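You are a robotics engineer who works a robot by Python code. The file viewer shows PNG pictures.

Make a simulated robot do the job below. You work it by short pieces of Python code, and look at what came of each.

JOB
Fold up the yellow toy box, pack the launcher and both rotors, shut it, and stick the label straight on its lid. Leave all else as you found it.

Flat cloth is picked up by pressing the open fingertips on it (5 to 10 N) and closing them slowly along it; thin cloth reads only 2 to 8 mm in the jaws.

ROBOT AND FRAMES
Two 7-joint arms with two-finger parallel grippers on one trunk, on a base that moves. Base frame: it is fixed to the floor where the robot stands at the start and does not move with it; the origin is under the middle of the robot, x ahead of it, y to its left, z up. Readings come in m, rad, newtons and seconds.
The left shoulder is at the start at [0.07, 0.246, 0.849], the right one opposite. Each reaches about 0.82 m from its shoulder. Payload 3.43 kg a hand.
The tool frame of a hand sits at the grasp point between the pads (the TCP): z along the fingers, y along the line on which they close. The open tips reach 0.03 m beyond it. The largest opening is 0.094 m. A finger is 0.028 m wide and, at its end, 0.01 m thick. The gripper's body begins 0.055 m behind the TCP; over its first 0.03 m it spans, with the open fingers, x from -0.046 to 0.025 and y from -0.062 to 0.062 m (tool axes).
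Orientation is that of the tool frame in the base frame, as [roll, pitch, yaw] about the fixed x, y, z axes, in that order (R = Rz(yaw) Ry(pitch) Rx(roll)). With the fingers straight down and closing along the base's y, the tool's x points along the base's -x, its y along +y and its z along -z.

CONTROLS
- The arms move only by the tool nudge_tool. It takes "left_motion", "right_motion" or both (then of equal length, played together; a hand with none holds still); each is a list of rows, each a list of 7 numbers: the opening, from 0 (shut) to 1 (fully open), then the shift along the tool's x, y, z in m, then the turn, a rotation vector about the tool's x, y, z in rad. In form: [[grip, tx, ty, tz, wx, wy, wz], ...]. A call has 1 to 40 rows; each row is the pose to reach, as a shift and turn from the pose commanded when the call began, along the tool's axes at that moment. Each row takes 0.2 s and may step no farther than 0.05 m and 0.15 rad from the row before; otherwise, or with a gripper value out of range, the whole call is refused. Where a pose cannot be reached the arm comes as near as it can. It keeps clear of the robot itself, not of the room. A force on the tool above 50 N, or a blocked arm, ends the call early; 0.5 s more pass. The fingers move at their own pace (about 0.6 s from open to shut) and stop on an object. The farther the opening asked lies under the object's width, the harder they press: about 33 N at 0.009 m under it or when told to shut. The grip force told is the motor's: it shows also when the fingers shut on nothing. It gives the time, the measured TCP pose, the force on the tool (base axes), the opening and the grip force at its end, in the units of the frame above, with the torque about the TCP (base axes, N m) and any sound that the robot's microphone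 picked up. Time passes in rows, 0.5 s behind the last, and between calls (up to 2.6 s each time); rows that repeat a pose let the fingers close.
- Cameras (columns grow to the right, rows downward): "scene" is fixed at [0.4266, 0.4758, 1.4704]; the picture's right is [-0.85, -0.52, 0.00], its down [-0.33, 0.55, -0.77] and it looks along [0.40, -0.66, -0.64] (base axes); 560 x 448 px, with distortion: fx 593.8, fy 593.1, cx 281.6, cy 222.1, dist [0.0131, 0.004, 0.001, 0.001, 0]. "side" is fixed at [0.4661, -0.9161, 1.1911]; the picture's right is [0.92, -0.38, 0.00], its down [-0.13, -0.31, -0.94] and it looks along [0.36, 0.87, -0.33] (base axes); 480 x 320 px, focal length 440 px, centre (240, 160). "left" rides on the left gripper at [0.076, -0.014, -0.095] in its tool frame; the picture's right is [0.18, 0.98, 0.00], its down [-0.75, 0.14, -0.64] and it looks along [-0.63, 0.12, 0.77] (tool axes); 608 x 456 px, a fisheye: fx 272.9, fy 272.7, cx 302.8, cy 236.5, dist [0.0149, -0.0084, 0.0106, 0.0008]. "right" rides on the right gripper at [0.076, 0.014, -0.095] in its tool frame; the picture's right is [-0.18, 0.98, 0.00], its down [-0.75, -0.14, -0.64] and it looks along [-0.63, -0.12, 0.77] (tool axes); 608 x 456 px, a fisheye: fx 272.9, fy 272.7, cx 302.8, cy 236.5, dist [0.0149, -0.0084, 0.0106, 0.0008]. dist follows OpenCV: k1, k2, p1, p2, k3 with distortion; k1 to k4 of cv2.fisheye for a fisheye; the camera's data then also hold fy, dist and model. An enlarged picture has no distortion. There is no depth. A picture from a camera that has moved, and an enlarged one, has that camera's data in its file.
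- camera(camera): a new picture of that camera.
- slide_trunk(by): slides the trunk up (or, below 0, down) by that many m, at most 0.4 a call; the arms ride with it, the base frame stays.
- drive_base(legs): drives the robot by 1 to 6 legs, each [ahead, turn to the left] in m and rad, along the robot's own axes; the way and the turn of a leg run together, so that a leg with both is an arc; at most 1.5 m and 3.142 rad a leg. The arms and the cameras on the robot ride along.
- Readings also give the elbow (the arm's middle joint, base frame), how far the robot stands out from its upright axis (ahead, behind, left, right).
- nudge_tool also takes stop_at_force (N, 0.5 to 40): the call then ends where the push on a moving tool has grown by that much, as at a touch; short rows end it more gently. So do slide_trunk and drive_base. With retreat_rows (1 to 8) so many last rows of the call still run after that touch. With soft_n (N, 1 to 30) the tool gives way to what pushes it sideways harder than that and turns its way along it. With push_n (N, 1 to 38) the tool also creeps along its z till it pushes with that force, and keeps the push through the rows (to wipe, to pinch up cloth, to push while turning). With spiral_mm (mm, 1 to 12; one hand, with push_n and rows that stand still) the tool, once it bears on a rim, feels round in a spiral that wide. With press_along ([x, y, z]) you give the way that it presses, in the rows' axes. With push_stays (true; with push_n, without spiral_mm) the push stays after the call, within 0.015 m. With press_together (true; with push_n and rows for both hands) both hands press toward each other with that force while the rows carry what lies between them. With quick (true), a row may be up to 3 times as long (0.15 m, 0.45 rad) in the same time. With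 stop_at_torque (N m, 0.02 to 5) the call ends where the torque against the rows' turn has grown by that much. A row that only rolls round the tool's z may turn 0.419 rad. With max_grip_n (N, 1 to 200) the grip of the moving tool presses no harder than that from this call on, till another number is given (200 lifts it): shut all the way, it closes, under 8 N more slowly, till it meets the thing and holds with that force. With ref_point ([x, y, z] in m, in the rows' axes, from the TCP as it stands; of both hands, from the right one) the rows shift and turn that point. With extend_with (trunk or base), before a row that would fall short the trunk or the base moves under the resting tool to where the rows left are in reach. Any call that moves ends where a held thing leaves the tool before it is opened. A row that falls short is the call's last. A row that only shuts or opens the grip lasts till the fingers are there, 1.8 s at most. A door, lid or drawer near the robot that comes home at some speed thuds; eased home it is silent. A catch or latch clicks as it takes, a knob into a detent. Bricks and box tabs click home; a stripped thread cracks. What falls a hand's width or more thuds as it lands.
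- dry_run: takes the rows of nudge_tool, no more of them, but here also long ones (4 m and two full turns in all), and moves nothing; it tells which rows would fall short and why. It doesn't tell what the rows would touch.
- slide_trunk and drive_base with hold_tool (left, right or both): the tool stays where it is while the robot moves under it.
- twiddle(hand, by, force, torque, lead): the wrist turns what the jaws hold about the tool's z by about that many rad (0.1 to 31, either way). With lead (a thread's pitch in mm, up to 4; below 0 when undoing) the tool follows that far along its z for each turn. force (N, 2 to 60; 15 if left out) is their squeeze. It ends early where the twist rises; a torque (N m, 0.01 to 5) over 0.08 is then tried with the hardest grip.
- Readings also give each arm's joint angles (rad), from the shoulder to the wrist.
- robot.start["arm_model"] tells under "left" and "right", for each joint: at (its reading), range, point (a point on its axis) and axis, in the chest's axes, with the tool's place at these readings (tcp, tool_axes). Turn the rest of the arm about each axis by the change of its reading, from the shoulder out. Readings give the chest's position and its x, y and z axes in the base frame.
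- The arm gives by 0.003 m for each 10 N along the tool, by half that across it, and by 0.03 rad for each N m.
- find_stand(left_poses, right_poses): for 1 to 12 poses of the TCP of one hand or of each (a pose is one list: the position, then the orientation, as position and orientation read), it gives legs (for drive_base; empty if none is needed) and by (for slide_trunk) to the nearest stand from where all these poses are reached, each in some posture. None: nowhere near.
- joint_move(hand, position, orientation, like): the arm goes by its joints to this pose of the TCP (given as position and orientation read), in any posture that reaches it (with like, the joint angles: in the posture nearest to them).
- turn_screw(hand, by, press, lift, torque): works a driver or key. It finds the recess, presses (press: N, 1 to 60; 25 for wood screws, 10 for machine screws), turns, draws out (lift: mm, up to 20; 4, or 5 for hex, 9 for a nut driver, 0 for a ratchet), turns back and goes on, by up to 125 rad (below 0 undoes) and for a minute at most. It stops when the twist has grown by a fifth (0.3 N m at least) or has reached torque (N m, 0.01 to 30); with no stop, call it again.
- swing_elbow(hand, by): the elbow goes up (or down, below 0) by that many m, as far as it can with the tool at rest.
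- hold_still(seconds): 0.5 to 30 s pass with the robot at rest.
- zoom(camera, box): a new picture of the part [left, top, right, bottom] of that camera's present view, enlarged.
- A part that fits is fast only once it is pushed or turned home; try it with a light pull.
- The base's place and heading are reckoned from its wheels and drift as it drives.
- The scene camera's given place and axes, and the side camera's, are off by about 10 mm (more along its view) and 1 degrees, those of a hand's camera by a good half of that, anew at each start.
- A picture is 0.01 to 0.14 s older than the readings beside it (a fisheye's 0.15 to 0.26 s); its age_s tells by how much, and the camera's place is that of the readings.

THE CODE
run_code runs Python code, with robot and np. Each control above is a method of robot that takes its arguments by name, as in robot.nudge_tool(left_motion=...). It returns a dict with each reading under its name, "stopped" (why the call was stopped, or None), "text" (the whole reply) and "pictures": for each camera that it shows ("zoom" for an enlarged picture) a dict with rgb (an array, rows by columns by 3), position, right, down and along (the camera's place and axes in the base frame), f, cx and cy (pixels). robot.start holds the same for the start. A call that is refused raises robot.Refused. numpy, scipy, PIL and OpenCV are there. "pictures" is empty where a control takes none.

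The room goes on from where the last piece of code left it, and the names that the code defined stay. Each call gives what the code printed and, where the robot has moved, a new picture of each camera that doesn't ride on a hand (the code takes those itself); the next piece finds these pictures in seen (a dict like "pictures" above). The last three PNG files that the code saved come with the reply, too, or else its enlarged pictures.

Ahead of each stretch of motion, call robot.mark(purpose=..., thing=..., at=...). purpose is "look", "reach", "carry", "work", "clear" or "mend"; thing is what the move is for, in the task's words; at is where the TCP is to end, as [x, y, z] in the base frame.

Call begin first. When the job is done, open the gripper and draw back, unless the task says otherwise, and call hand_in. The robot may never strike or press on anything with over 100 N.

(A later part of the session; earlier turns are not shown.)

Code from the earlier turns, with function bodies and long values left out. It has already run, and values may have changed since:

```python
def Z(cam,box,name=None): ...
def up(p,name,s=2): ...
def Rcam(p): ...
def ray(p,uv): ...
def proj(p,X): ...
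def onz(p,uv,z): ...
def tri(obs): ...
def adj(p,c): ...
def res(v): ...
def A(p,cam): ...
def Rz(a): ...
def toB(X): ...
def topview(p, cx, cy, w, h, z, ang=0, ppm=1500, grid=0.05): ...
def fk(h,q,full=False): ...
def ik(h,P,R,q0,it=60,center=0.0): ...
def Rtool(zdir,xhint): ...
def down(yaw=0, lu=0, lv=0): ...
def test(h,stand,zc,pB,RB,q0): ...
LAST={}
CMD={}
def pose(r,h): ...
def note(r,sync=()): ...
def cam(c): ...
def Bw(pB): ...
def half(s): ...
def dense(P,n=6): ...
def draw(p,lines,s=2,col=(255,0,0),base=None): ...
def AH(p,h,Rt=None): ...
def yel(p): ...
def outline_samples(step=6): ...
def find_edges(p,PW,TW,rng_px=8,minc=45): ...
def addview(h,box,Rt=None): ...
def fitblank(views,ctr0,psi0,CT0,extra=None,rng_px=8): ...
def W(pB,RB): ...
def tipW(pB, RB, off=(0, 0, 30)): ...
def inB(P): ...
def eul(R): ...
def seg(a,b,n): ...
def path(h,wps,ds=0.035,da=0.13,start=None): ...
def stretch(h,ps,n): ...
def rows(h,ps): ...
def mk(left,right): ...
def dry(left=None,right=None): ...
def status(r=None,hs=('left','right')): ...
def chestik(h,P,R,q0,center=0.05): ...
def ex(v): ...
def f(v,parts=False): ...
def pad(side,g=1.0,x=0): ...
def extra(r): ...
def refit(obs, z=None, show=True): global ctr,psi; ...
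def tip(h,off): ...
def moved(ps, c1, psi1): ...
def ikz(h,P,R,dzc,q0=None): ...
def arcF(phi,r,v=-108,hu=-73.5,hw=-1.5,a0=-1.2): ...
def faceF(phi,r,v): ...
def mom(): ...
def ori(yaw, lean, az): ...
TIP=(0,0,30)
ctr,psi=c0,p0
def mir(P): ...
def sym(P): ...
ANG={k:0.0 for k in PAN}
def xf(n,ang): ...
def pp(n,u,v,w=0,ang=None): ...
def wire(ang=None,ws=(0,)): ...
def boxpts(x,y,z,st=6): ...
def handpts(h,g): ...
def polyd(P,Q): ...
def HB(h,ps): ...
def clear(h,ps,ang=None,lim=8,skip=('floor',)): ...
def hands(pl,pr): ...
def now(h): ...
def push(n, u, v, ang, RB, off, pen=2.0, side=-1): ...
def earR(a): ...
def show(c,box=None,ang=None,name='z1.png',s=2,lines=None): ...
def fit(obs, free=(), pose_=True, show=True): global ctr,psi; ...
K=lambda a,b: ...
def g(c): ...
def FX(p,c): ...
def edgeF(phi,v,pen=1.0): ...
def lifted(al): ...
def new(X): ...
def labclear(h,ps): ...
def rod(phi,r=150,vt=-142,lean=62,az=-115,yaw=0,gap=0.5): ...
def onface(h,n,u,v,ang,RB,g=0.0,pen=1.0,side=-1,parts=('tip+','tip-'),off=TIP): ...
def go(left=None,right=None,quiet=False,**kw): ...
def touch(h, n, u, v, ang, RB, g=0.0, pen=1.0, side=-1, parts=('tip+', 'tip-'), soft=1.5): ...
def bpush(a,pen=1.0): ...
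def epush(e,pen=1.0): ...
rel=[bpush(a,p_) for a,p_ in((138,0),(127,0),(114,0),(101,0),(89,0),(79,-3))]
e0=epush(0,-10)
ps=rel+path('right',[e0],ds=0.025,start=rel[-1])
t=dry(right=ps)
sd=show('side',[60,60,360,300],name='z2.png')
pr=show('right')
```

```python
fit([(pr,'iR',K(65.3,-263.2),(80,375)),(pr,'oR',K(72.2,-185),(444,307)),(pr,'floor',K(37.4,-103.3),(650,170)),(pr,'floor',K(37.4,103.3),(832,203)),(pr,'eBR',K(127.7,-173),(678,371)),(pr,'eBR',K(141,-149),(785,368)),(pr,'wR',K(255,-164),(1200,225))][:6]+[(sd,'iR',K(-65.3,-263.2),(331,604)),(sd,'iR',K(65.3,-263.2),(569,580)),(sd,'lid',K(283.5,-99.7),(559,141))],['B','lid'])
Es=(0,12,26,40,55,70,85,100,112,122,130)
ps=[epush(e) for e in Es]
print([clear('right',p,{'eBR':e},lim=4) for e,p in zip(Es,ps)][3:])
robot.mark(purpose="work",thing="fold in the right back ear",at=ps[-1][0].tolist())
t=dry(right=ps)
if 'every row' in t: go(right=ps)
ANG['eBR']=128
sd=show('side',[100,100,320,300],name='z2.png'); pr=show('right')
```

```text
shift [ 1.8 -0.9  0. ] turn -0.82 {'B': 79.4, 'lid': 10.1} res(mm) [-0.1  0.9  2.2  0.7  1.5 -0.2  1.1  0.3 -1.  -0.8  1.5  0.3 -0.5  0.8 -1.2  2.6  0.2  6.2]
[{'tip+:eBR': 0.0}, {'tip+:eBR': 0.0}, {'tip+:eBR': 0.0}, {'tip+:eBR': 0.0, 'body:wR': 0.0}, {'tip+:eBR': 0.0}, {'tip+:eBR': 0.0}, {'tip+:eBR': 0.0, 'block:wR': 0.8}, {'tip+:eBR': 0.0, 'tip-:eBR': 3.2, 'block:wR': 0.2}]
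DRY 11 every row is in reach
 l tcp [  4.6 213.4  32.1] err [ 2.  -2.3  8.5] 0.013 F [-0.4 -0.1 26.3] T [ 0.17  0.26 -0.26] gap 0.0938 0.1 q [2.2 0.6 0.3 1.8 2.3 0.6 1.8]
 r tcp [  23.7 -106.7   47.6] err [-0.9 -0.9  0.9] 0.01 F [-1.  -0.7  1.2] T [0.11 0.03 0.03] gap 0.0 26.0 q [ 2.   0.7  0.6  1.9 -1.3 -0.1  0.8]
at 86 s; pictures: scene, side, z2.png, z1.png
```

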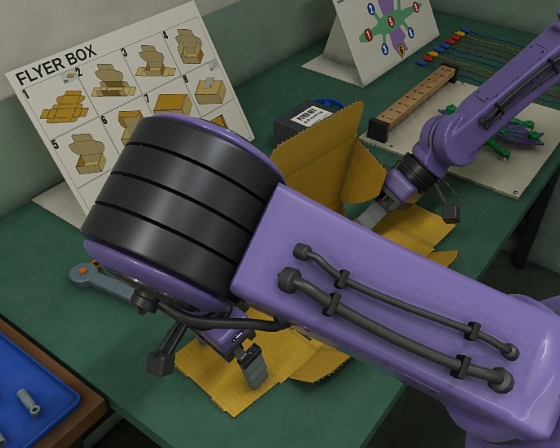

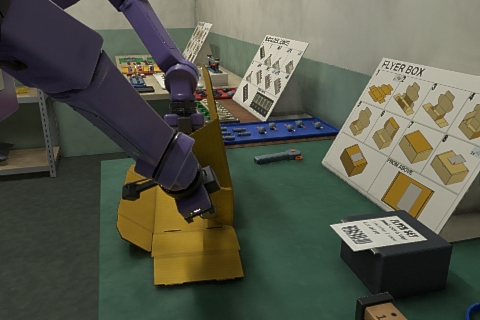

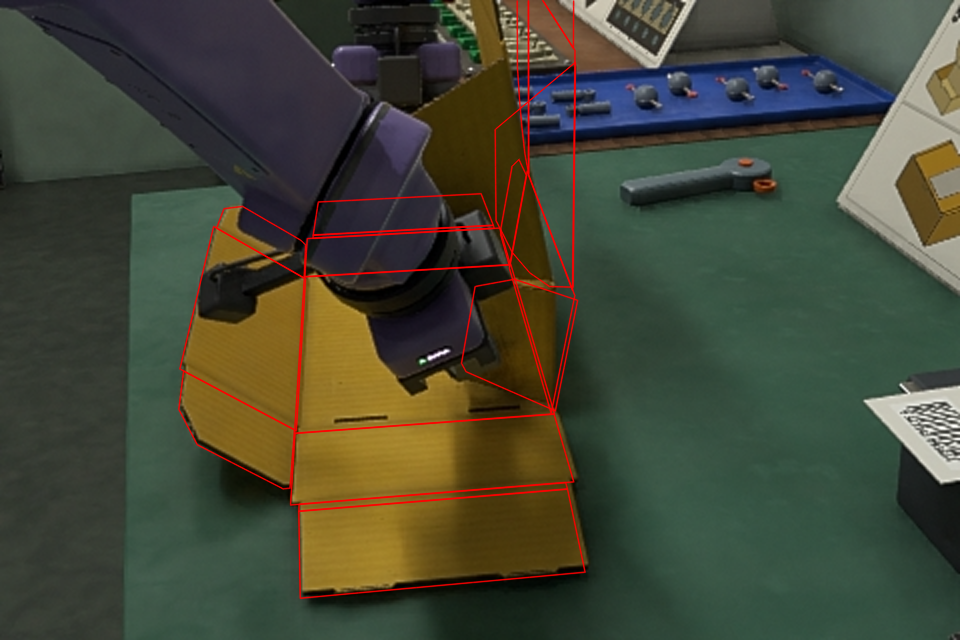

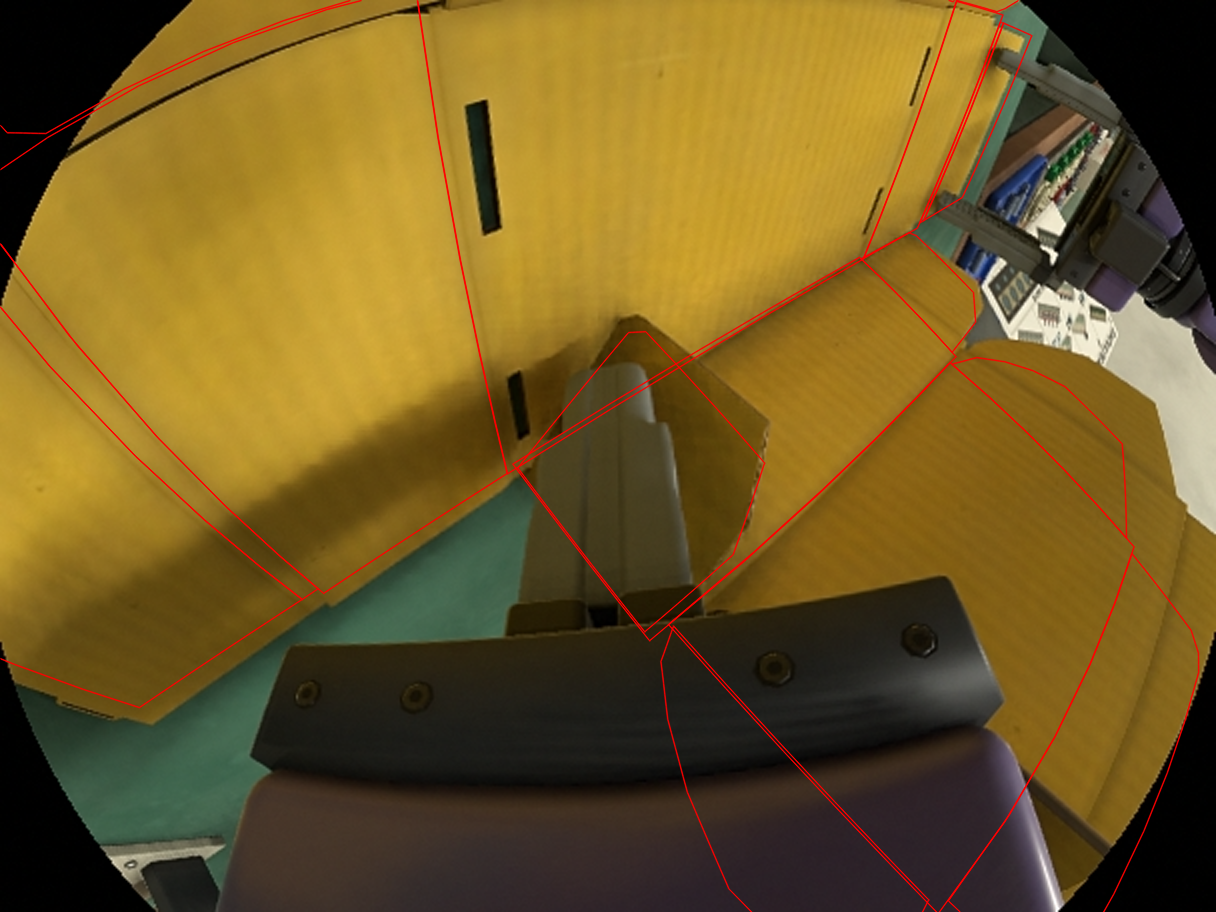

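```python
RFo=ori(12,24,180); C=(-14,0,15)
def fpush(a,pen=1.0,v=35):
    if a<=66: return (*tipW(pp('F',-146.8+pen,v,-3,{'F':a}),RFo,C),0.0)
    return touch('right','F',-73.3-59,v,{'F':a},ori(12,np.interp(a,[66,133],[24,10]),180),pen=pen)
ANG.update(B=85,eBR=70)
w=[(*tipW((36,-122,32),ori(8,36,-108),TIP),0.0),(*tipW((36,-150,48),ori(10,28,-100),TIP),0.0),(*tipW((-30,-130,85),ori(12,15,-120),TIP),0.0),(*tipW((-130,-20,80),ori(12,20,180),TIP),0.0),(*tipW((-158,30,45),RFo,TIP),0.0),fpush(36,-5)]
app=path('right',w,ds=0.04)
for p in app: print(inB(p[0]+p[1]@TIP/1000).round(0),clear('right',p,lim=8),ikz('right',p[0],p[1],0)[0][3:])
Fs=(38,45,52,59,66,74,83,92,101,110,118,125,130,134,137)
fps=[fpush(a,1.5) for a in Fs]
print([inB(p[0]+p[1]@TIP/1000).round(0) for p in fps[3:7]],min(hands(now('left'),p) for p in fps),clear('right',fps[-1],{'F':137},lim=10),clear('left',now('left'),{'F':137},lim=25,skip=('floor','iL','bL','oL')))
t=dry(right=app+fps)
robot.mark(purpose="reach",thing="front wall",at=app[-1][0].tolist())
if 'every row' in t: go(right=app)
sd=show('side',[60,60,360,300],name='z2.png'); pr=show('right')
```

```text
[  35. -105.   28.] {'tip+:eBR': 2.2, 'fin+:eBR': 0.0, 'tip-:eBR': 0.0, 'fin-:eBR': 0.0, 'body:wR': 0.0, 'block:wR': 4.8} [ 1.89 -1.16 -0.44  0.72]
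[  36. -122.   32.] {'tip+:eBR': 0.0, 'fin+:eBR': 0.0, 'tip-:eBR': 0.0, 'fin-:eBR': 2.5, 'body:wR': 0.0} [ 1.84 -1.   -0.61  0.63]
[  36. -136.   40.] {'tip+:eBR': 0.0, 'fin+:eBR': 4.7, 'tip-:eBR': 6.9, 'body:wR': 0.0} [ 1.82 -0.93 -0.74  0.64]
[  36. -150.   48.] {'body:wR': 0.0} [ 1.79 -0.86 -0.86  0.65]
[  14. -143.   60.] {'tip+:eBR': 3.4, 'body:wR': 0.0} [ 1.91 -0.95 -0.84  0.81]
[  -8. -137.   72.] {'block:wR': 1.3} [ 2.02 -1.   -0.8   0.95]
[ -30. -130.   85.] {} [ 2.11 -1.   -0.75  1.05]
[ -55. -102.   83.] {} [ 2.21 -1.13 -0.63  1.3 ]
[-80. -75.  82.] {} [ 2.27 -1.13 -0.42  1.46]
[-105.  -47.   81.] {} [ 2.3  -0.89 -0.23  1.42]
[-130.  -20.   80.] {} [ 2.3  -0.91 -0.3   1.67]
[-144.    5.   62.] {} [ 2.26 -1.18 -0.39  2.06]
[-158.   30.   45.] {} [ 2.2  -1.34 -0.59  2.34]
[-144.   32.   24.] {'tip+:F': 2.4, 'tip-:F': 0.5} [ 2.2  -0.7  -0.1   1.65]
[array([-118.,   32.,   40.]), array([-110.,   32.,   44.]), array([-104.,   37.,   49.]), array([-95.,  37.,  52.])] 97.6 {'tip+:F': 0.0, 'tip-:F': 0.0} {'tip-:eFL': 18.8, 'fin-:eFL': 20.2, 'tip+:eBL': 20.1, 'fin+:eBL': 21.1, 'tip-:table': 2.5}
DRY 29 every row is in reach
 l tcp [  4.6 213.5  32.1] err [ 2.  -2.2  8.5] 0.011 F [-1.  -1.6 27.1] T [ 0.09  0.3  -0.25] gap 0.0938 0.1 q [2.2 0.6 0.3 1.8 2.3 0.6 1.8]
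 r tcp [-157.6   31.9   50.9] err [-1.3 -0.2 -0.7] 0.01 F [-0.7 -0.5  0.7] T [ 0.   -0.01 -0.05] gap 0.0 25.7 q [ 2.2 -0.2  0.9  2.2 -1.5 -1.1  2.4]
at 89 s; pictures: scene, side, z2.png, z1.png
```

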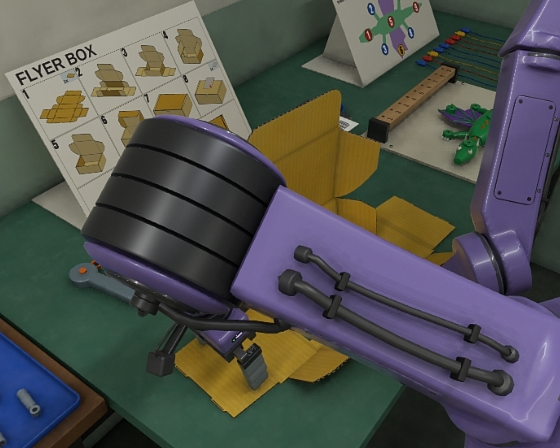

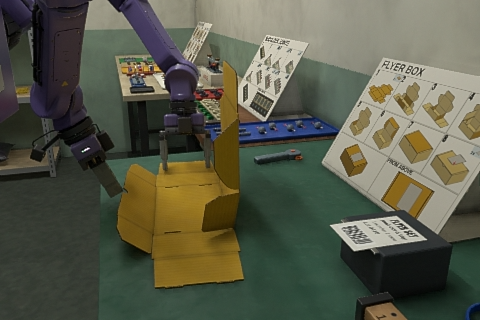

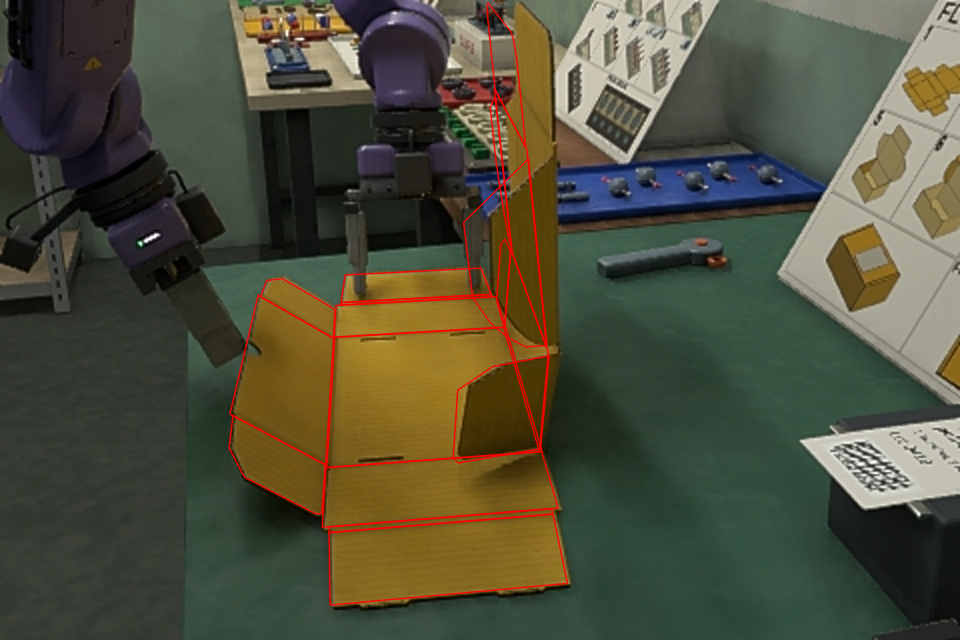

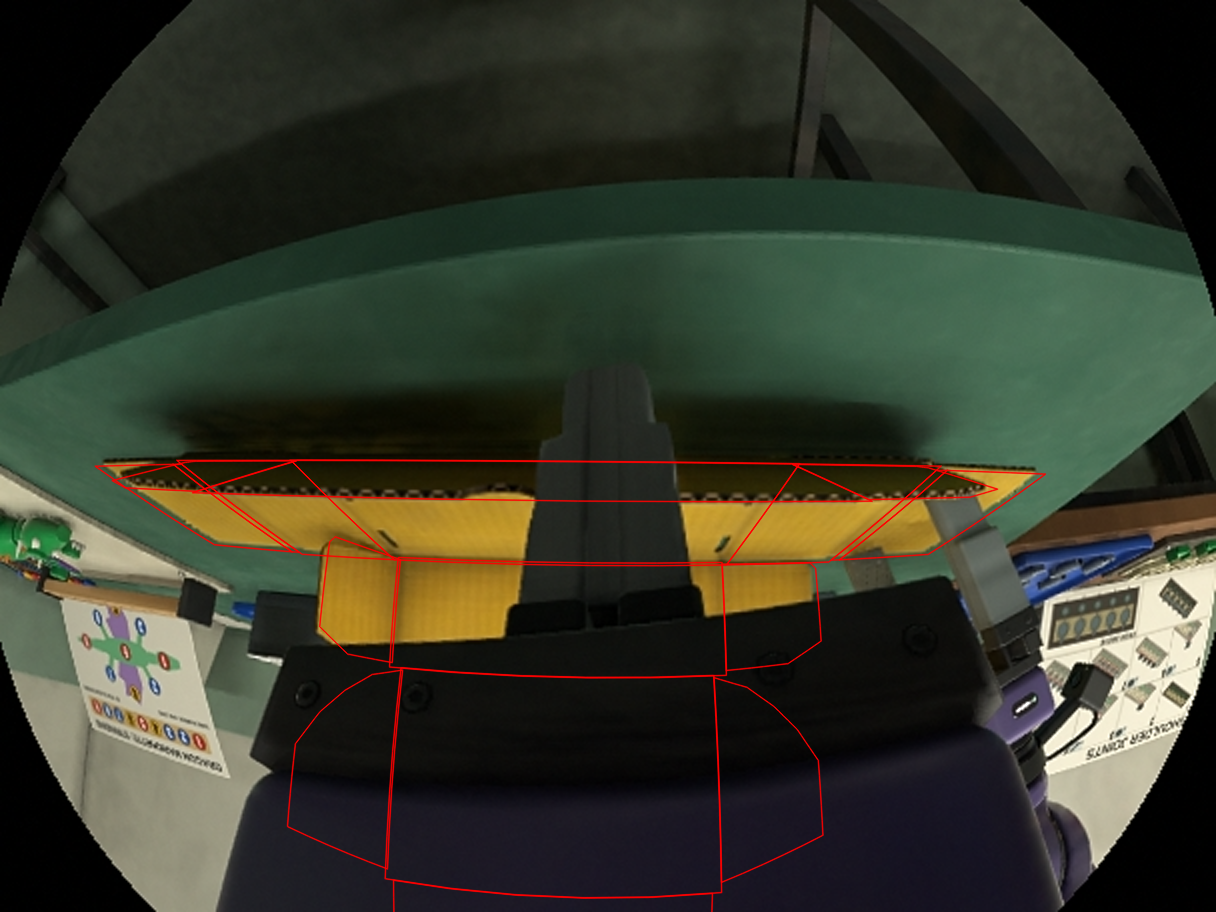

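```python
ANG.update(B=80,eBR=68)
fps=[fpush(a,1.5) for a in Fs[:-1]+(136,)]
fps+=[(fps[-1][0]+[0,0,-0.002*k],fps[-1][1],0.0) for k in(1,2)]
robot.mark(purpose="work",thing="over-fold the front wall",at=fps[-1][0].tolist())
go(right=fps)
ANG['F']=137
sd=show('side',[100,100,320,300],name='z2.png'); pl=show('left')
```

```text
l tcp [  4.6 213.5  32.1] err [ 2.  -2.2  8.5] 0.011 F [-1.2 -1.  27.4] T [ 0.14  0.3  -0.25] gap 0.0938 0.0 q [2.2 0.6 0.3 1.8 2.3 0.6 1.8]
 r tcp [-49.1  36.7  66.4] err [0.8 1.4 2.5] 0.009 F [0.4 0.5 5. ] T [-0.03 -0.14 -0.03] gap 0.0 25.7 q [ 2.   0.   1.   1.8 -1.1 -1.1  1.7]
at 93 s; pictures: scene, side, z2.png, z1.png
```

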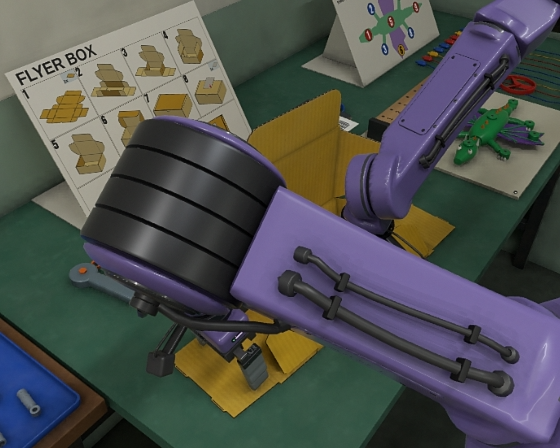

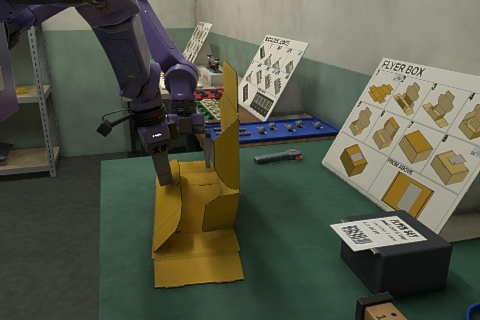

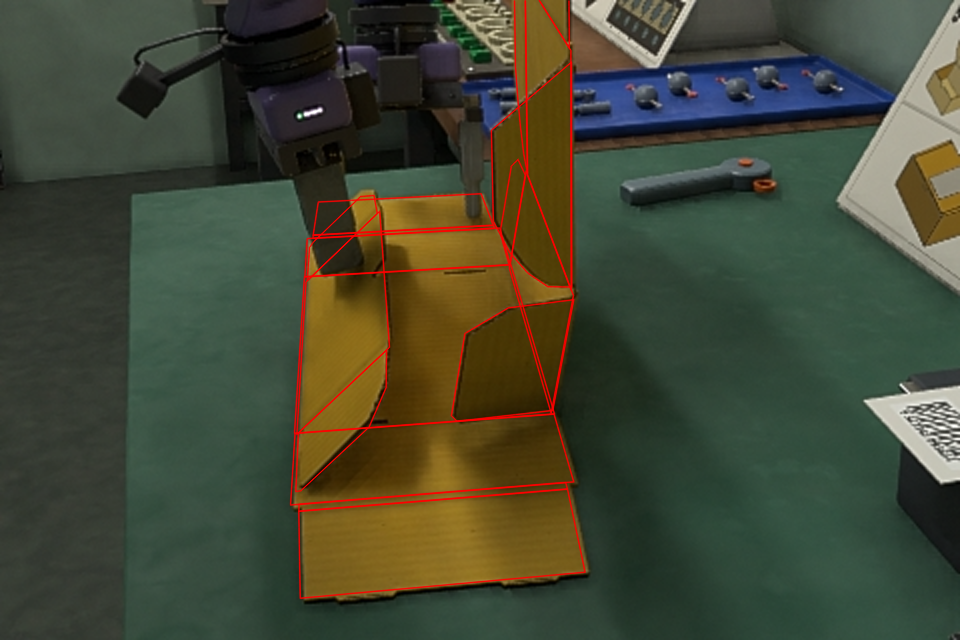

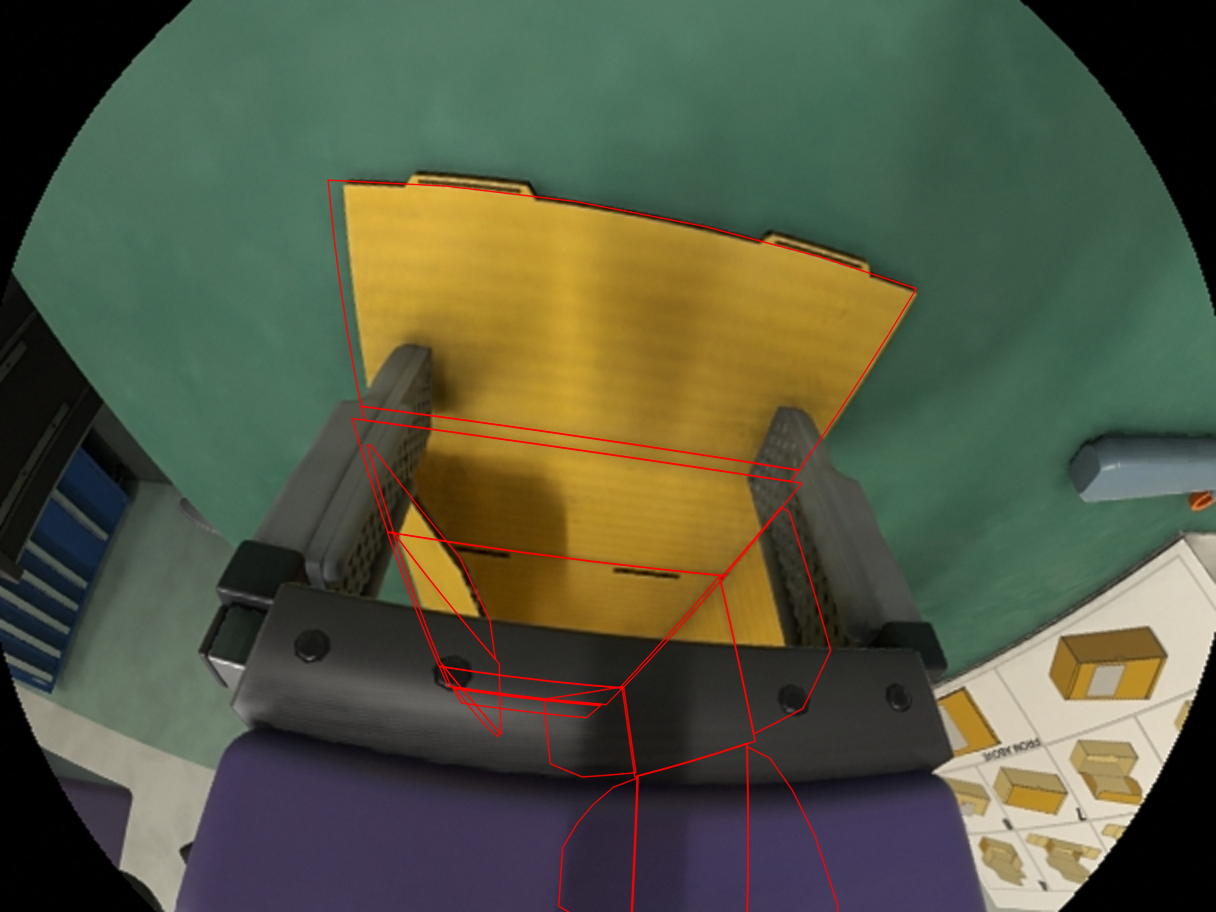

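```python
P,R=CMD['right']
go(right=[(P+Rz(psi)@[0.0008*k,0,-0.0025*k],R,0.0) for k in(1,2)]); print(tip('right',(-14,0,30)))
```

```text
l tcp [  4.6 213.5  32.1] err [ 2.  -2.2  8.5] 0.011 F [ 0.9  0.  26.4] T [ 0.09  0.34 -0.22] gap 0.0938 0.0 q [2.2 0.6 0.3 1.8 2.3 0.6 1.8]
 r tcp [-47.9  35.4  63.7] err [0.5 0.2 4.8] 0.011 F [-1.3  0.5  8.3] T [-0.04 -0.11  0.01] gap 0.0 25.7 q [ 2.   0.   0.9  1.8 -1.1 -1.1  1.7]
[-28.918   38.4414  36.7259]
at 94 s; pictures: scene, side
```

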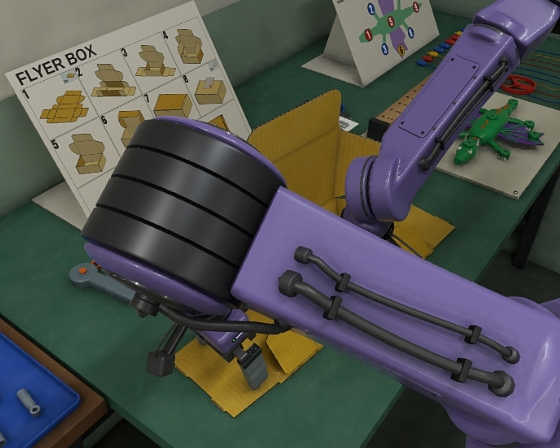

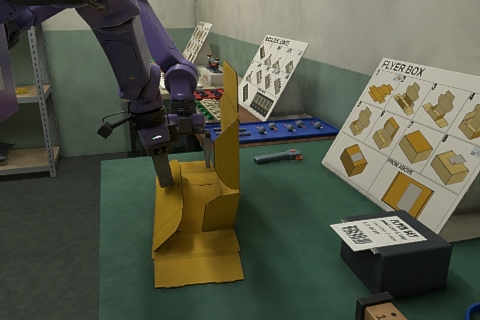

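```python
ANG['F']=77
def fear(e,pen=1.0):
    return touch('right','eFR',-73.3-26,-108.7-44,{'eFR':e},ori(np.interp(e,[0,135],[20,35]),np.interp(e,[0,60,135],[28,30,28]),np.interp(e,[0,60,135],[-150,-125,-75])),pen=pen)
rel=[fpush(a,p_,v_) for a,p_,v_ in((134,0,35),(122,0,35),(108,0,33),(94,0,30),(82,-3,22))]
e0=fear(0,-10)
ps=rel+path('right',[(*tipW((-118,-20,52),ori(14,24,190),TIP),0.0),(*tipW((-118,-125,32),ori(19,27,205),TIP),0.0),e0],ds=0.04,start=rel[-1])
for p in ps[4:]: print(inB(p[0]+p[1]@TIP/1000).round(0),clear('right',p,lim=8),ikz('right',p[0],p[1],0)[0][3:])
Es=(0,12,26,40,55,70,85,100,112,124,133,139)
for e in Es: p=fear(e); print(e,inB(p[0]+p[1]@TIP/1000).round(0),clear('right',p,{'eFR':e},lim=6),ikz('right',p[0],p[1],0)[0][3:])
robot.mark(purpose="reach",thing="right front ear",at=ps[-1][0].tolist())
t=dry(right=ps+[fear(e) for e in Es])
if 'every row' in t: go(right=ps)
sd=show('side',[100,100,320,300],name='z2.png'); pl=show('left')
```

```text
[-101.   24.   51.] {'tip+:F': 0.0, 'fin+:F': 7.8, 'tip-:F': 0.0, 'fin-:F': 7.9} [ 2.08 -1.41 -1.15  2.15]
[-109.    2.   52.] {'tip-:F': 6.0} [ 2.2  -1.53 -1.13  2.22]
[-118.  -20.   52.] {} [ 2.31 -1.66 -1.13  2.28]
[-118.  -55.   45.] {} [ 2.41 -1.83 -1.11  2.25]
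[-118.  -90.   39.] {} [ 2.49 -1.99 -1.11  2.15]
[-118. -125.   32.] {} [ 2.51 -2.14 -1.05  1.99]
[-106. -150.   15.] {} [ 2.5  -2.25 -0.94  1.79]
0 [ -95. -150.   18.] {'tip+:eFR': 2.3, 'fin+:eFR': 3.9, 'tip-:eFR': 0.0, 'fin-:eFR': 0.0} [ 2.48 -2.21 -0.92  1.76]
12 [ -85. -153.   20.] {'tip+:eFR': 0.5, 'fin+:eFR': 2.8, 'tip-:eFR': 0.0, 'fin-:eFR': 0.5} [ 2.44 -2.17 -0.83  1.62]
26 [ -72. -154.   21.] {'tip+:eFR': 0.0, 'fin+:eFR': 2.0, 'tip-:eFR': 0.0, 'fin-:eFR': 2.9} [ 2.39 -2.1  -0.73  1.46]
40 [ -62. -153.   23.] {'tip+:eFR': 0.0, 'fin+:eFR': 2.2, 'tip-:eFR': 1.6} [ 2.34 -2.   -0.64  1.3 ]
55 [ -52. -147.   24.] {'tip+:eFR': 0.0, 'fin+:eFR': 2.7, 'tip-:eFR': 3.6} [ 2.28 -1.87 -0.55  1.14]
70 [ -46. -138.   25.] {'tip+:eFR': 0.0, 'fin+:eFR': 3.2, 'tip-:eFR': 5.3} [ 2.21 -1.61 -0.5   0.88]
85 [ -42. -127.   26.] {'tip+:eFR': 0.0, 'fin+:eFR': 3.9} [ 2.13 -1.33 -0.58  0.65]
100 [ -40. -115.   27.] {'tip+:eFR': 0.0, 'fin+:eFR': 4.9} [ 2.06 -1.15 -0.71  0.53]
112 [ -38. -103.   28.] {'tip+:eFR': 0.0, 'fin+:eFR': 5.8} [ 1.99 -1.03 -0.8   0.49]
124 [-35. -91.  29.] {'tip+:eFR': 0.0} [ 1.91 -0.93 -0.9   0.46]
133 [-34. -82.  29.] {'tip+:eFR': 0.0} [ 1.86 -0.87 -0.97  0.45]
139 [-36. -78.  28.] {'tip+:eFR': 0.0, 'fin+:eFR': 6.0} [ 1.85 -0.86 -0.97  0.46]
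DRY 23 right hand would fall short: row 10 (row 10: joint 4 at its end (1 is at the shoulder); short by 0.024 m and 0.035 rad; another posture of the arm reaches the last pose; with extend_with the robot looks for a place from which the rows are in reach)
at 94 s; pictures: scene, side, z2.png, z1.png
```

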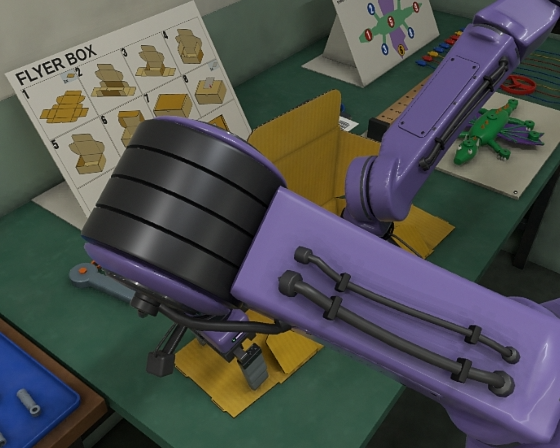

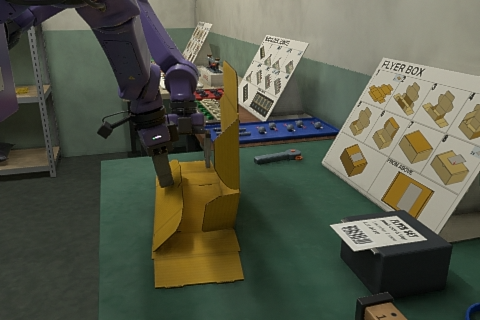

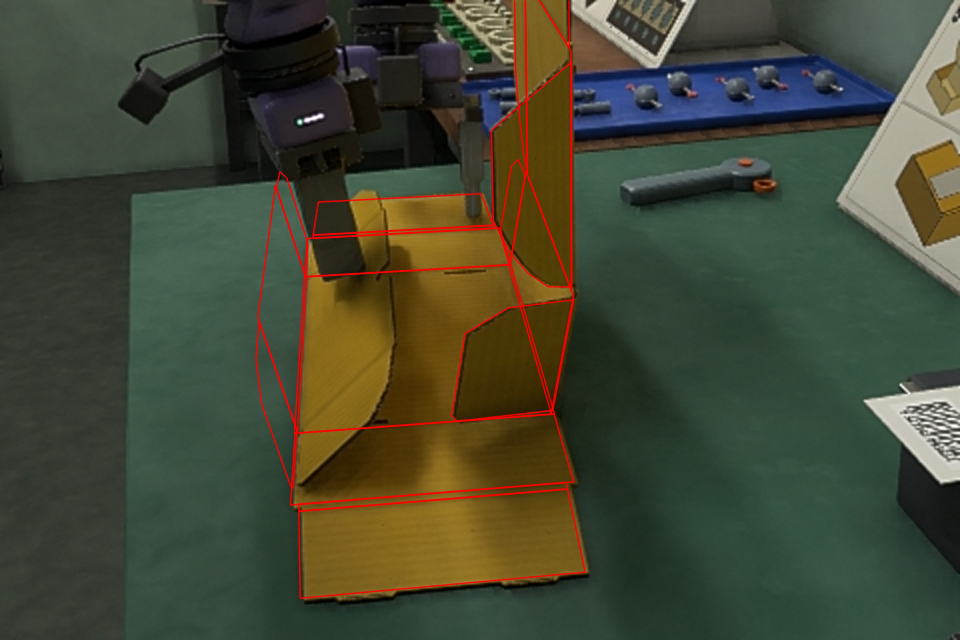

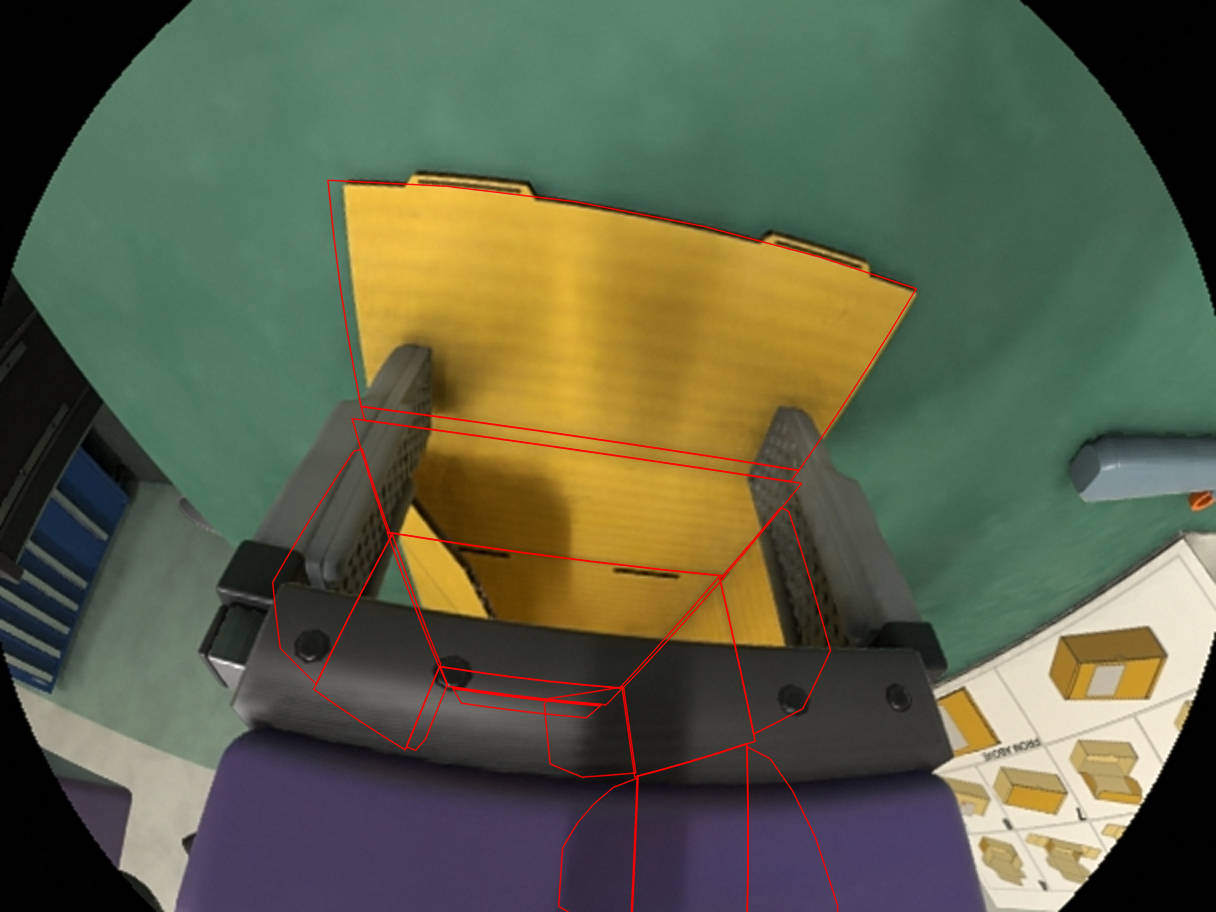

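```python
def fear(e,pen=1.0):
    return touch('right','eFR',-73.3-26,-108.7-44,{'eFR':e},ori(np.interp(e,[0,135],[20,35]),np.interp(e,[0,60,135],[24,30,28]),np.interp(e,[0,60,135],[-145,-125,-75])),pen=pen)
e0=fear(0,-10)
ps=rel+path('right',[(*tipW((-114,-20,50),ori(14,20,190),TIP),0.0),(*tipW((-113,-115,28),ori(19,19,205),TIP),0.0),e0],ds=0.04,start=rel[-1])
print([clear('right',p,lim=6) for p in ps[5:]])
robot.mark(purpose="reach",thing="right front ear",at=ps[-1][0].tolist())
t=dry(right=ps+[fear(e) for e in Es])
if 'every row' in t: go(right=ps)
sd=show('side',[100,100,320,300],name='z2.png'); pl=show('left')
```

```text
[{'tip-:F': 4.2}, {}, {}, {}, {}, {}, {}]
DRY 24 every row is in reach
 l tcp [  4.6 213.4  32.1] err [ 2.  -2.3  8.5] 0.011 F [-1.3 -0.5 27.3] T [ 0.16  0.3  -0.22] gap 0.0938 0.1 q [2.2 0.6 0.3 1.8 2.3 0.6 1.8]
 r tcp [-117.7 -159.4   44.4] err [-1.7 -1.8  0.7] 0.01 F [-0.3 -0.6 -0.3] T [ 0.01 -0.03  0.02] gap 0.0 26.1 q [ 2.2  0.7  0.4  2.5 -2.2 -0.7  1.9]
at 97 s; pictures: scene, side, z2.png, z1.png
```

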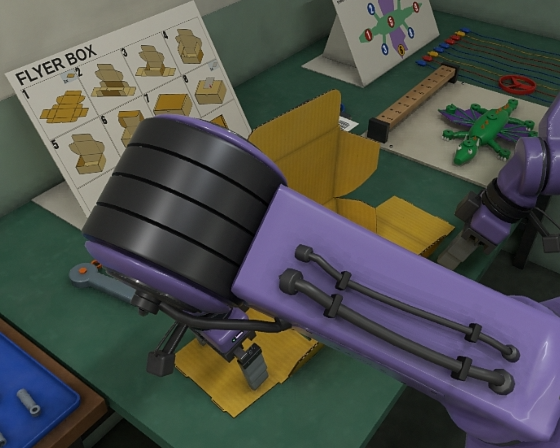

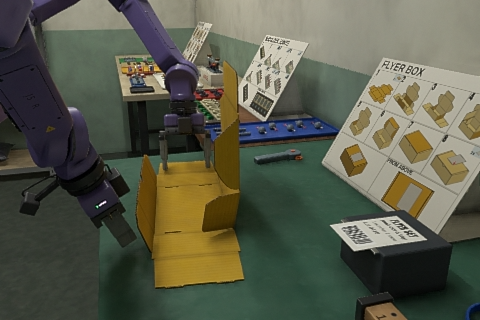

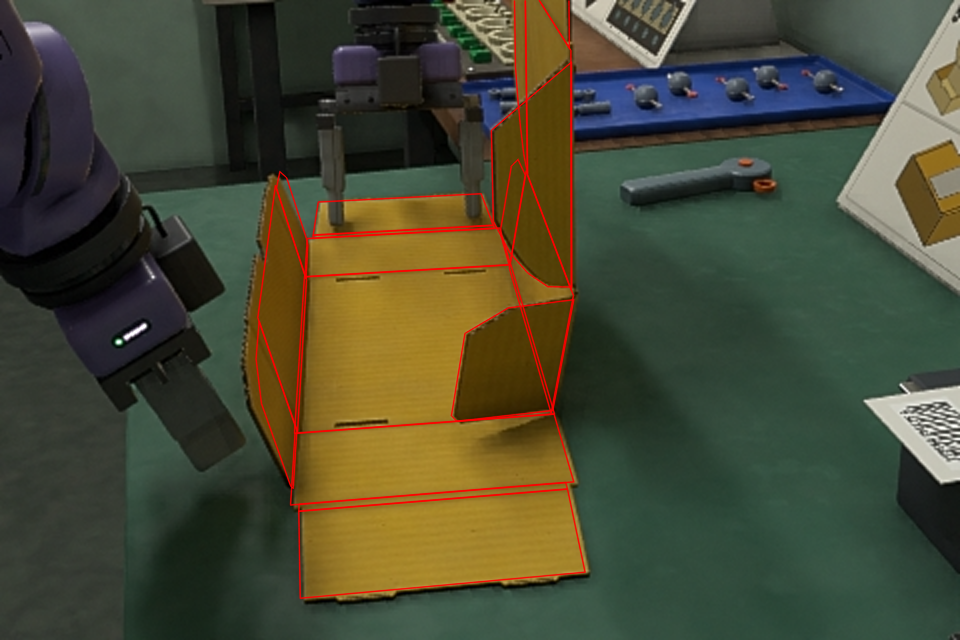

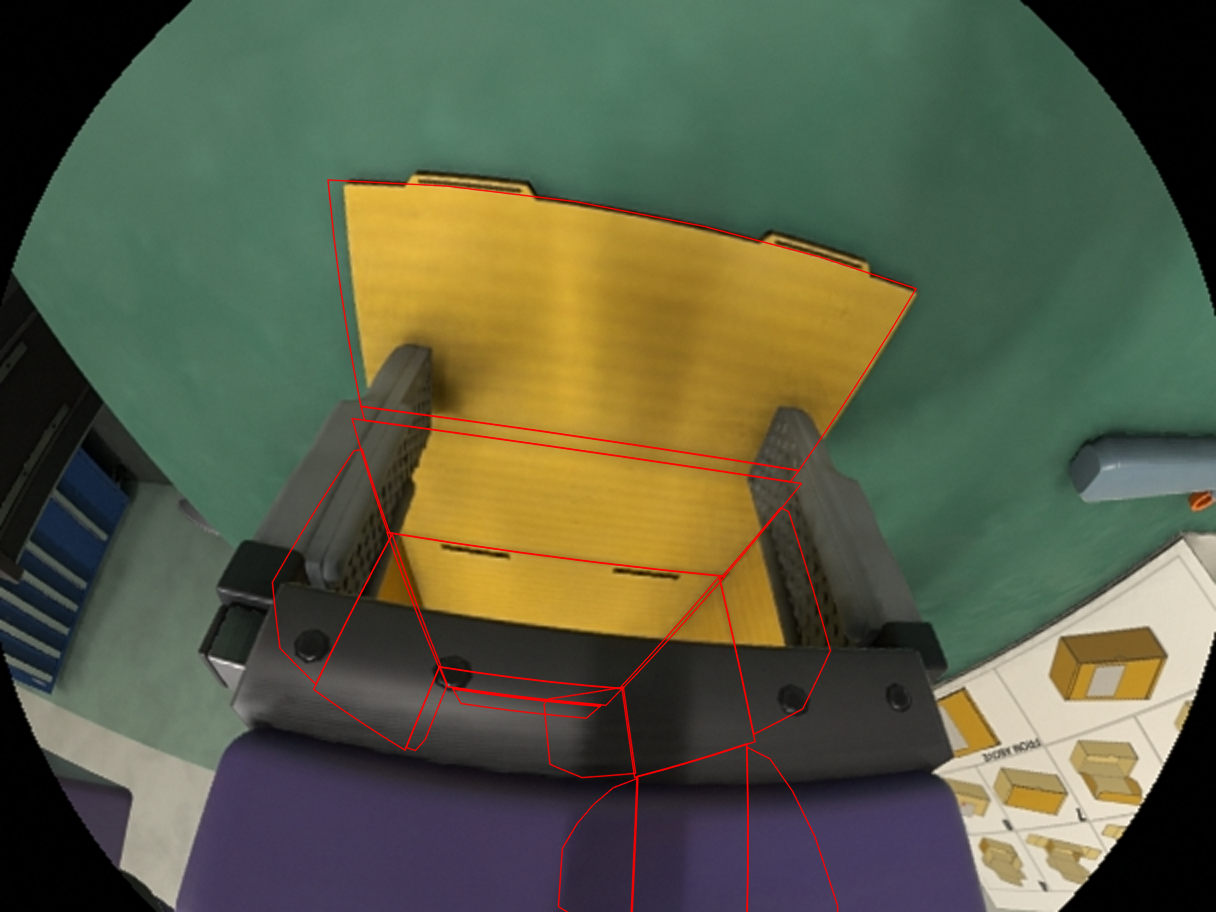

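```python
ANG['F']=74
ps=[]
for e in Es:
    ANG['F']=np.interp(e,[0,40],[74,80]); ps.append(fear(e))
robot.mark(purpose="work",thing="fold in the right front ear",at=ps[-1][0].tolist())
go(right=ps); ANG['eFR']=135
sd=show('side',[100,100,320,300],name='z2.png'); pr=show('right')
```

```text
l tcp [  4.8 213.6  32.1] err [ 2.1 -2.2  8.5] 0.006 F [-1.8 -0.7 27.9] T [ 0.11  0.3  -0.11] gap 0.0938 0.0 q [2.2 0.6 0.3 1.8 2.3 0.6 1.8]
 r tcp [-29.9 -92.   53.5] err [ 0.6 -0.5  0.1] 0.007 F [ 0.5 -1.   0.5] T [-0.04  0.02  0.  ] gap 0.0 25.8 q [ 2.3 -0.2  0.1  1.8 -2.5  0.8  1.7]
at 100 s; pictures: scene, side, z2.png, z1.png
```

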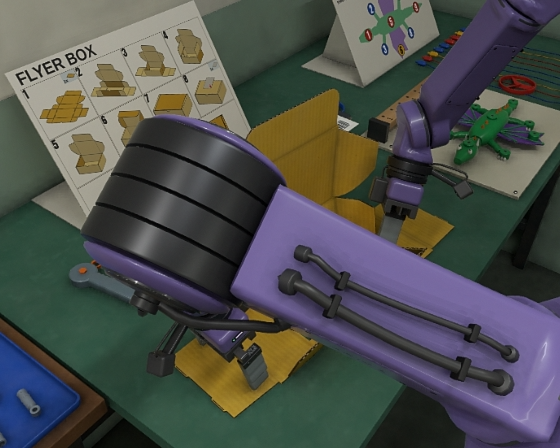

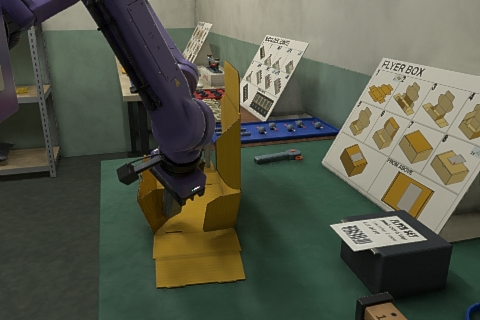

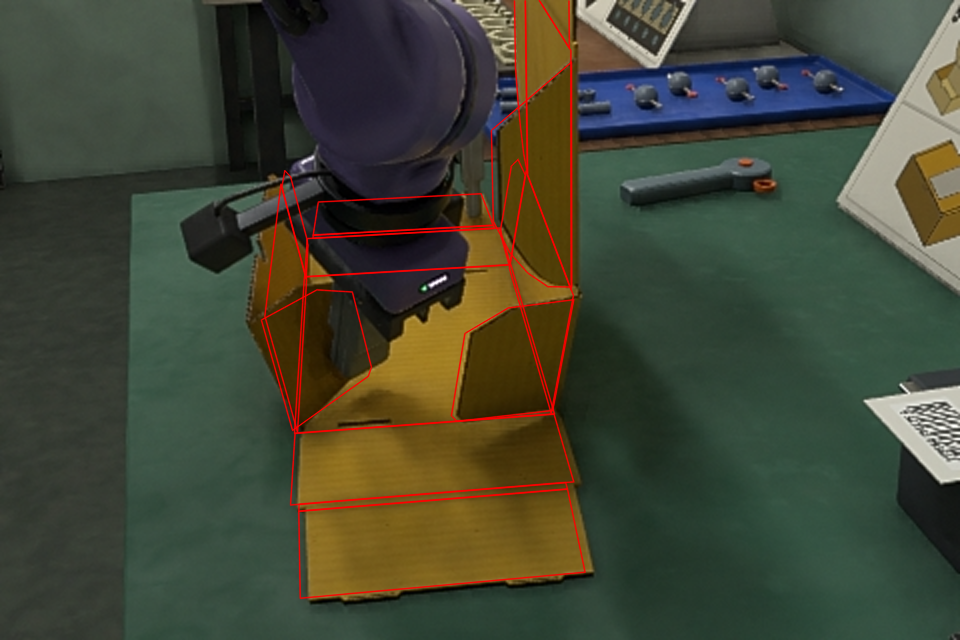

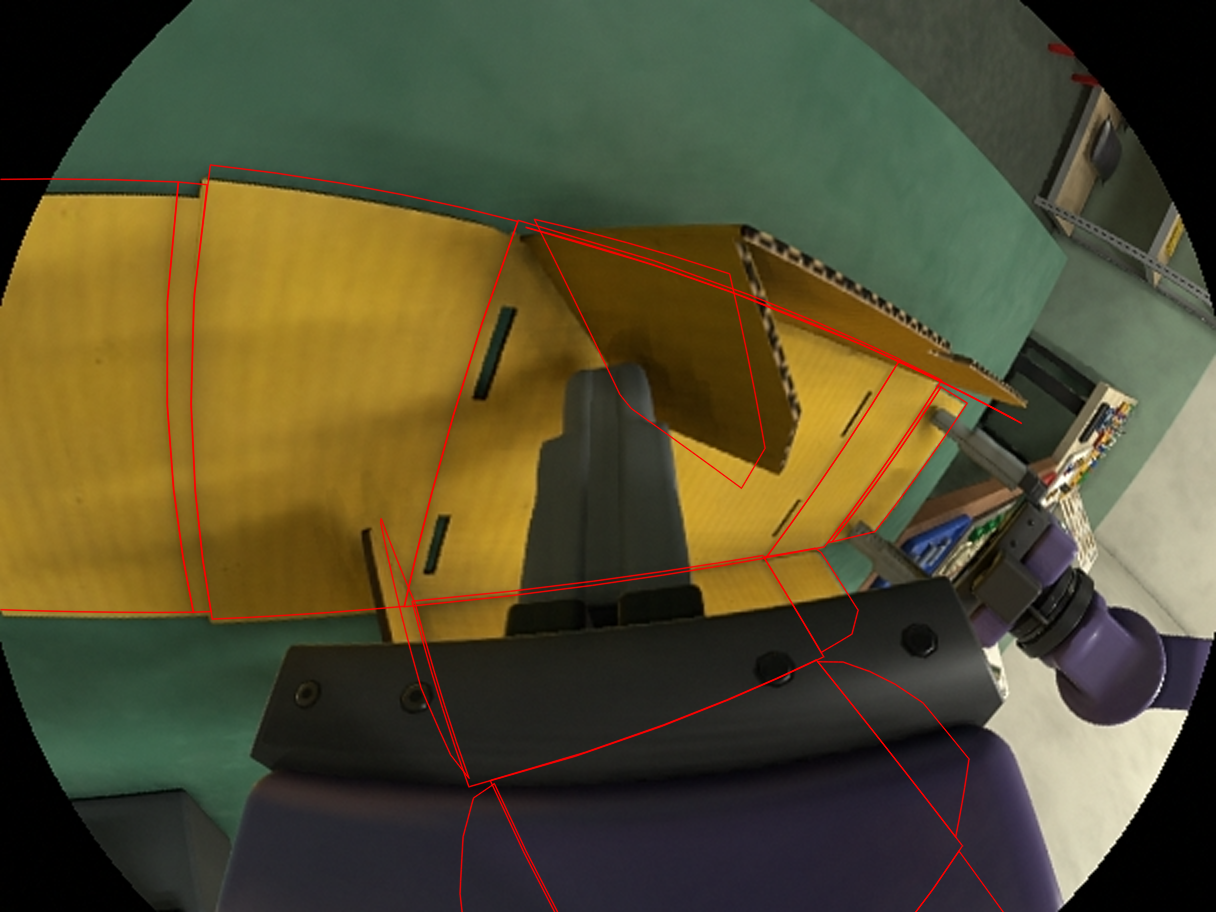

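```python
fit([(pr,'oR',K(-72.2,-185),(203,180)),(pr,'oR',K(72.2,-185),(214,621)),(pr,'floor',K(-37.4,-103.3),(495,353)),(pr,'floor',K(37.4,-103.3),(437,545)),(pr,'floor',K(-37.4,103.3),(857,414)),(pr,'floor',K(37.4,103.3),(787,518)),(pr,'F',K(-145.3,-107.3)+(-1.5,),(744,229)),(pr,'eFR',K(-127.7,-173)+(-1.5,),(781,471)),(pr,'eBR',K(78.3,-173.2)+(-1.5,),(366,531)),
 (sd,'iR',K(-65.3,-263.2),(309,598)),(sd,'iR',K(65.3,-263.2),(592,572)),(sd,'eBR',K(127.7,-173),(470,332)),(sd,'B',K(145,-107.3),(578,295)),(sd,'lid',K(283.5,-99.7),(576,45))],['F','eFR','eBR','B','lid'])
ANG.update(eFR=72)
RHr=down(0,-6,0); Or=(0,0,30)
ps=path('right',[(*tipW((-16,-80,34),ori(30,24,-80),TIP),0.0),(*tipW((-2,-55,40),ori(16,12,-120),TIP),0.15),(*tipW((-2,-22,22),RHr,TIP),0.9),(*tipW((-2,-18,7),RHr,TIP),1.0)],ds=0.03)
ps+=path('right',[tipW((-2,-18,-6),RHr,TIP)],ds=0.0045,start=ps[-1])
for p in ps: print(inB(p[0]+p[1]@TIP/1000).round(0),clear('right',p,lim=8),ikz('right',p[0],p[1],0)[0])
t=dry(right=ps)
```

```text
shift [2.1 0.1 0. ] turn 0.31 {'F': 71.4, 'eFR': 139.3, 'eBR': 66.3, 'B': 80.3, 'lid': 9.5} res(mm) [-0.1 -0.3 -0.7  1.4  1.   1.2  0.9  0.9  0.8  0.1  0.6  0.3  0.3 -0.3 -2.3 -1.9  1.2  0.3 -0.5 -0.2  0.2 -0.7  1.   1.9 -0.7  0.9  0.2  3.4]
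[-16. -80.  34.] {'body:wR': 2.1, 'block:wR': 7.5, 'wrist:wR': 2.3} [ 2.34 -0.27  0.08  1.81 -2.44  0.82  1.85]
[-11. -71.  36.] {'body:wR': 0.9} [ 2.38 -0.32  0.12  1.84 -2.42  0.71  2.03]
[ -6. -63.  38.] {'body:wR': 5.1} [ 2.43 -0.38  0.16  1.85 -2.43  0.62  2.22]
[ -2. -55.  40.] {} [ 2.46 -0.4   0.22  1.84 -2.57  0.53  2.53]
[ -2. -44.  34.] {} [ 2.44 -0.4   0.26  1.8  -2.76  0.51  2.85]
[ -2. -33.  28.] {} [ 2.43 -0.4   0.26  1.76 -2.84  0.54  3.  ]
[ -2. -22.  22.] {} [ 2.44 -0.4   0.22  1.72 -2.77  0.59  3.  ]
[ -2. -18.   7.] {} [ 2.4  -0.4   0.21  1.7  -2.75  0.57  3.  ]
[ -2. -18.   3.] {'tip+:table': 4.2} [ 2.38 -0.4   0.2   1.69 -2.74  0.56  3.  ]
[ -2. -18.  -2.] {'tip+:table': -0.1} [ 2.37 -0.4   0.2   1.69 -2.74  0.55  3.  ]
[ -2. -18.  -6.] {'tip+:table': -4.5} [ 2.35 -0.4   0.19  1.68 -2.73  0.54  3.  ]
DRY 11 right hand would fall short: row 4, 5, 6, 7, 8, 9, 10, 11 (row 4: the arm would meet the robot's body; short by 0.012 m and 0.122 rad; another posture of the arm reaches the last pose; with extend_with the robot looks for a place from which the rows are in reach)
at 100 s; pictures: scene, side
```

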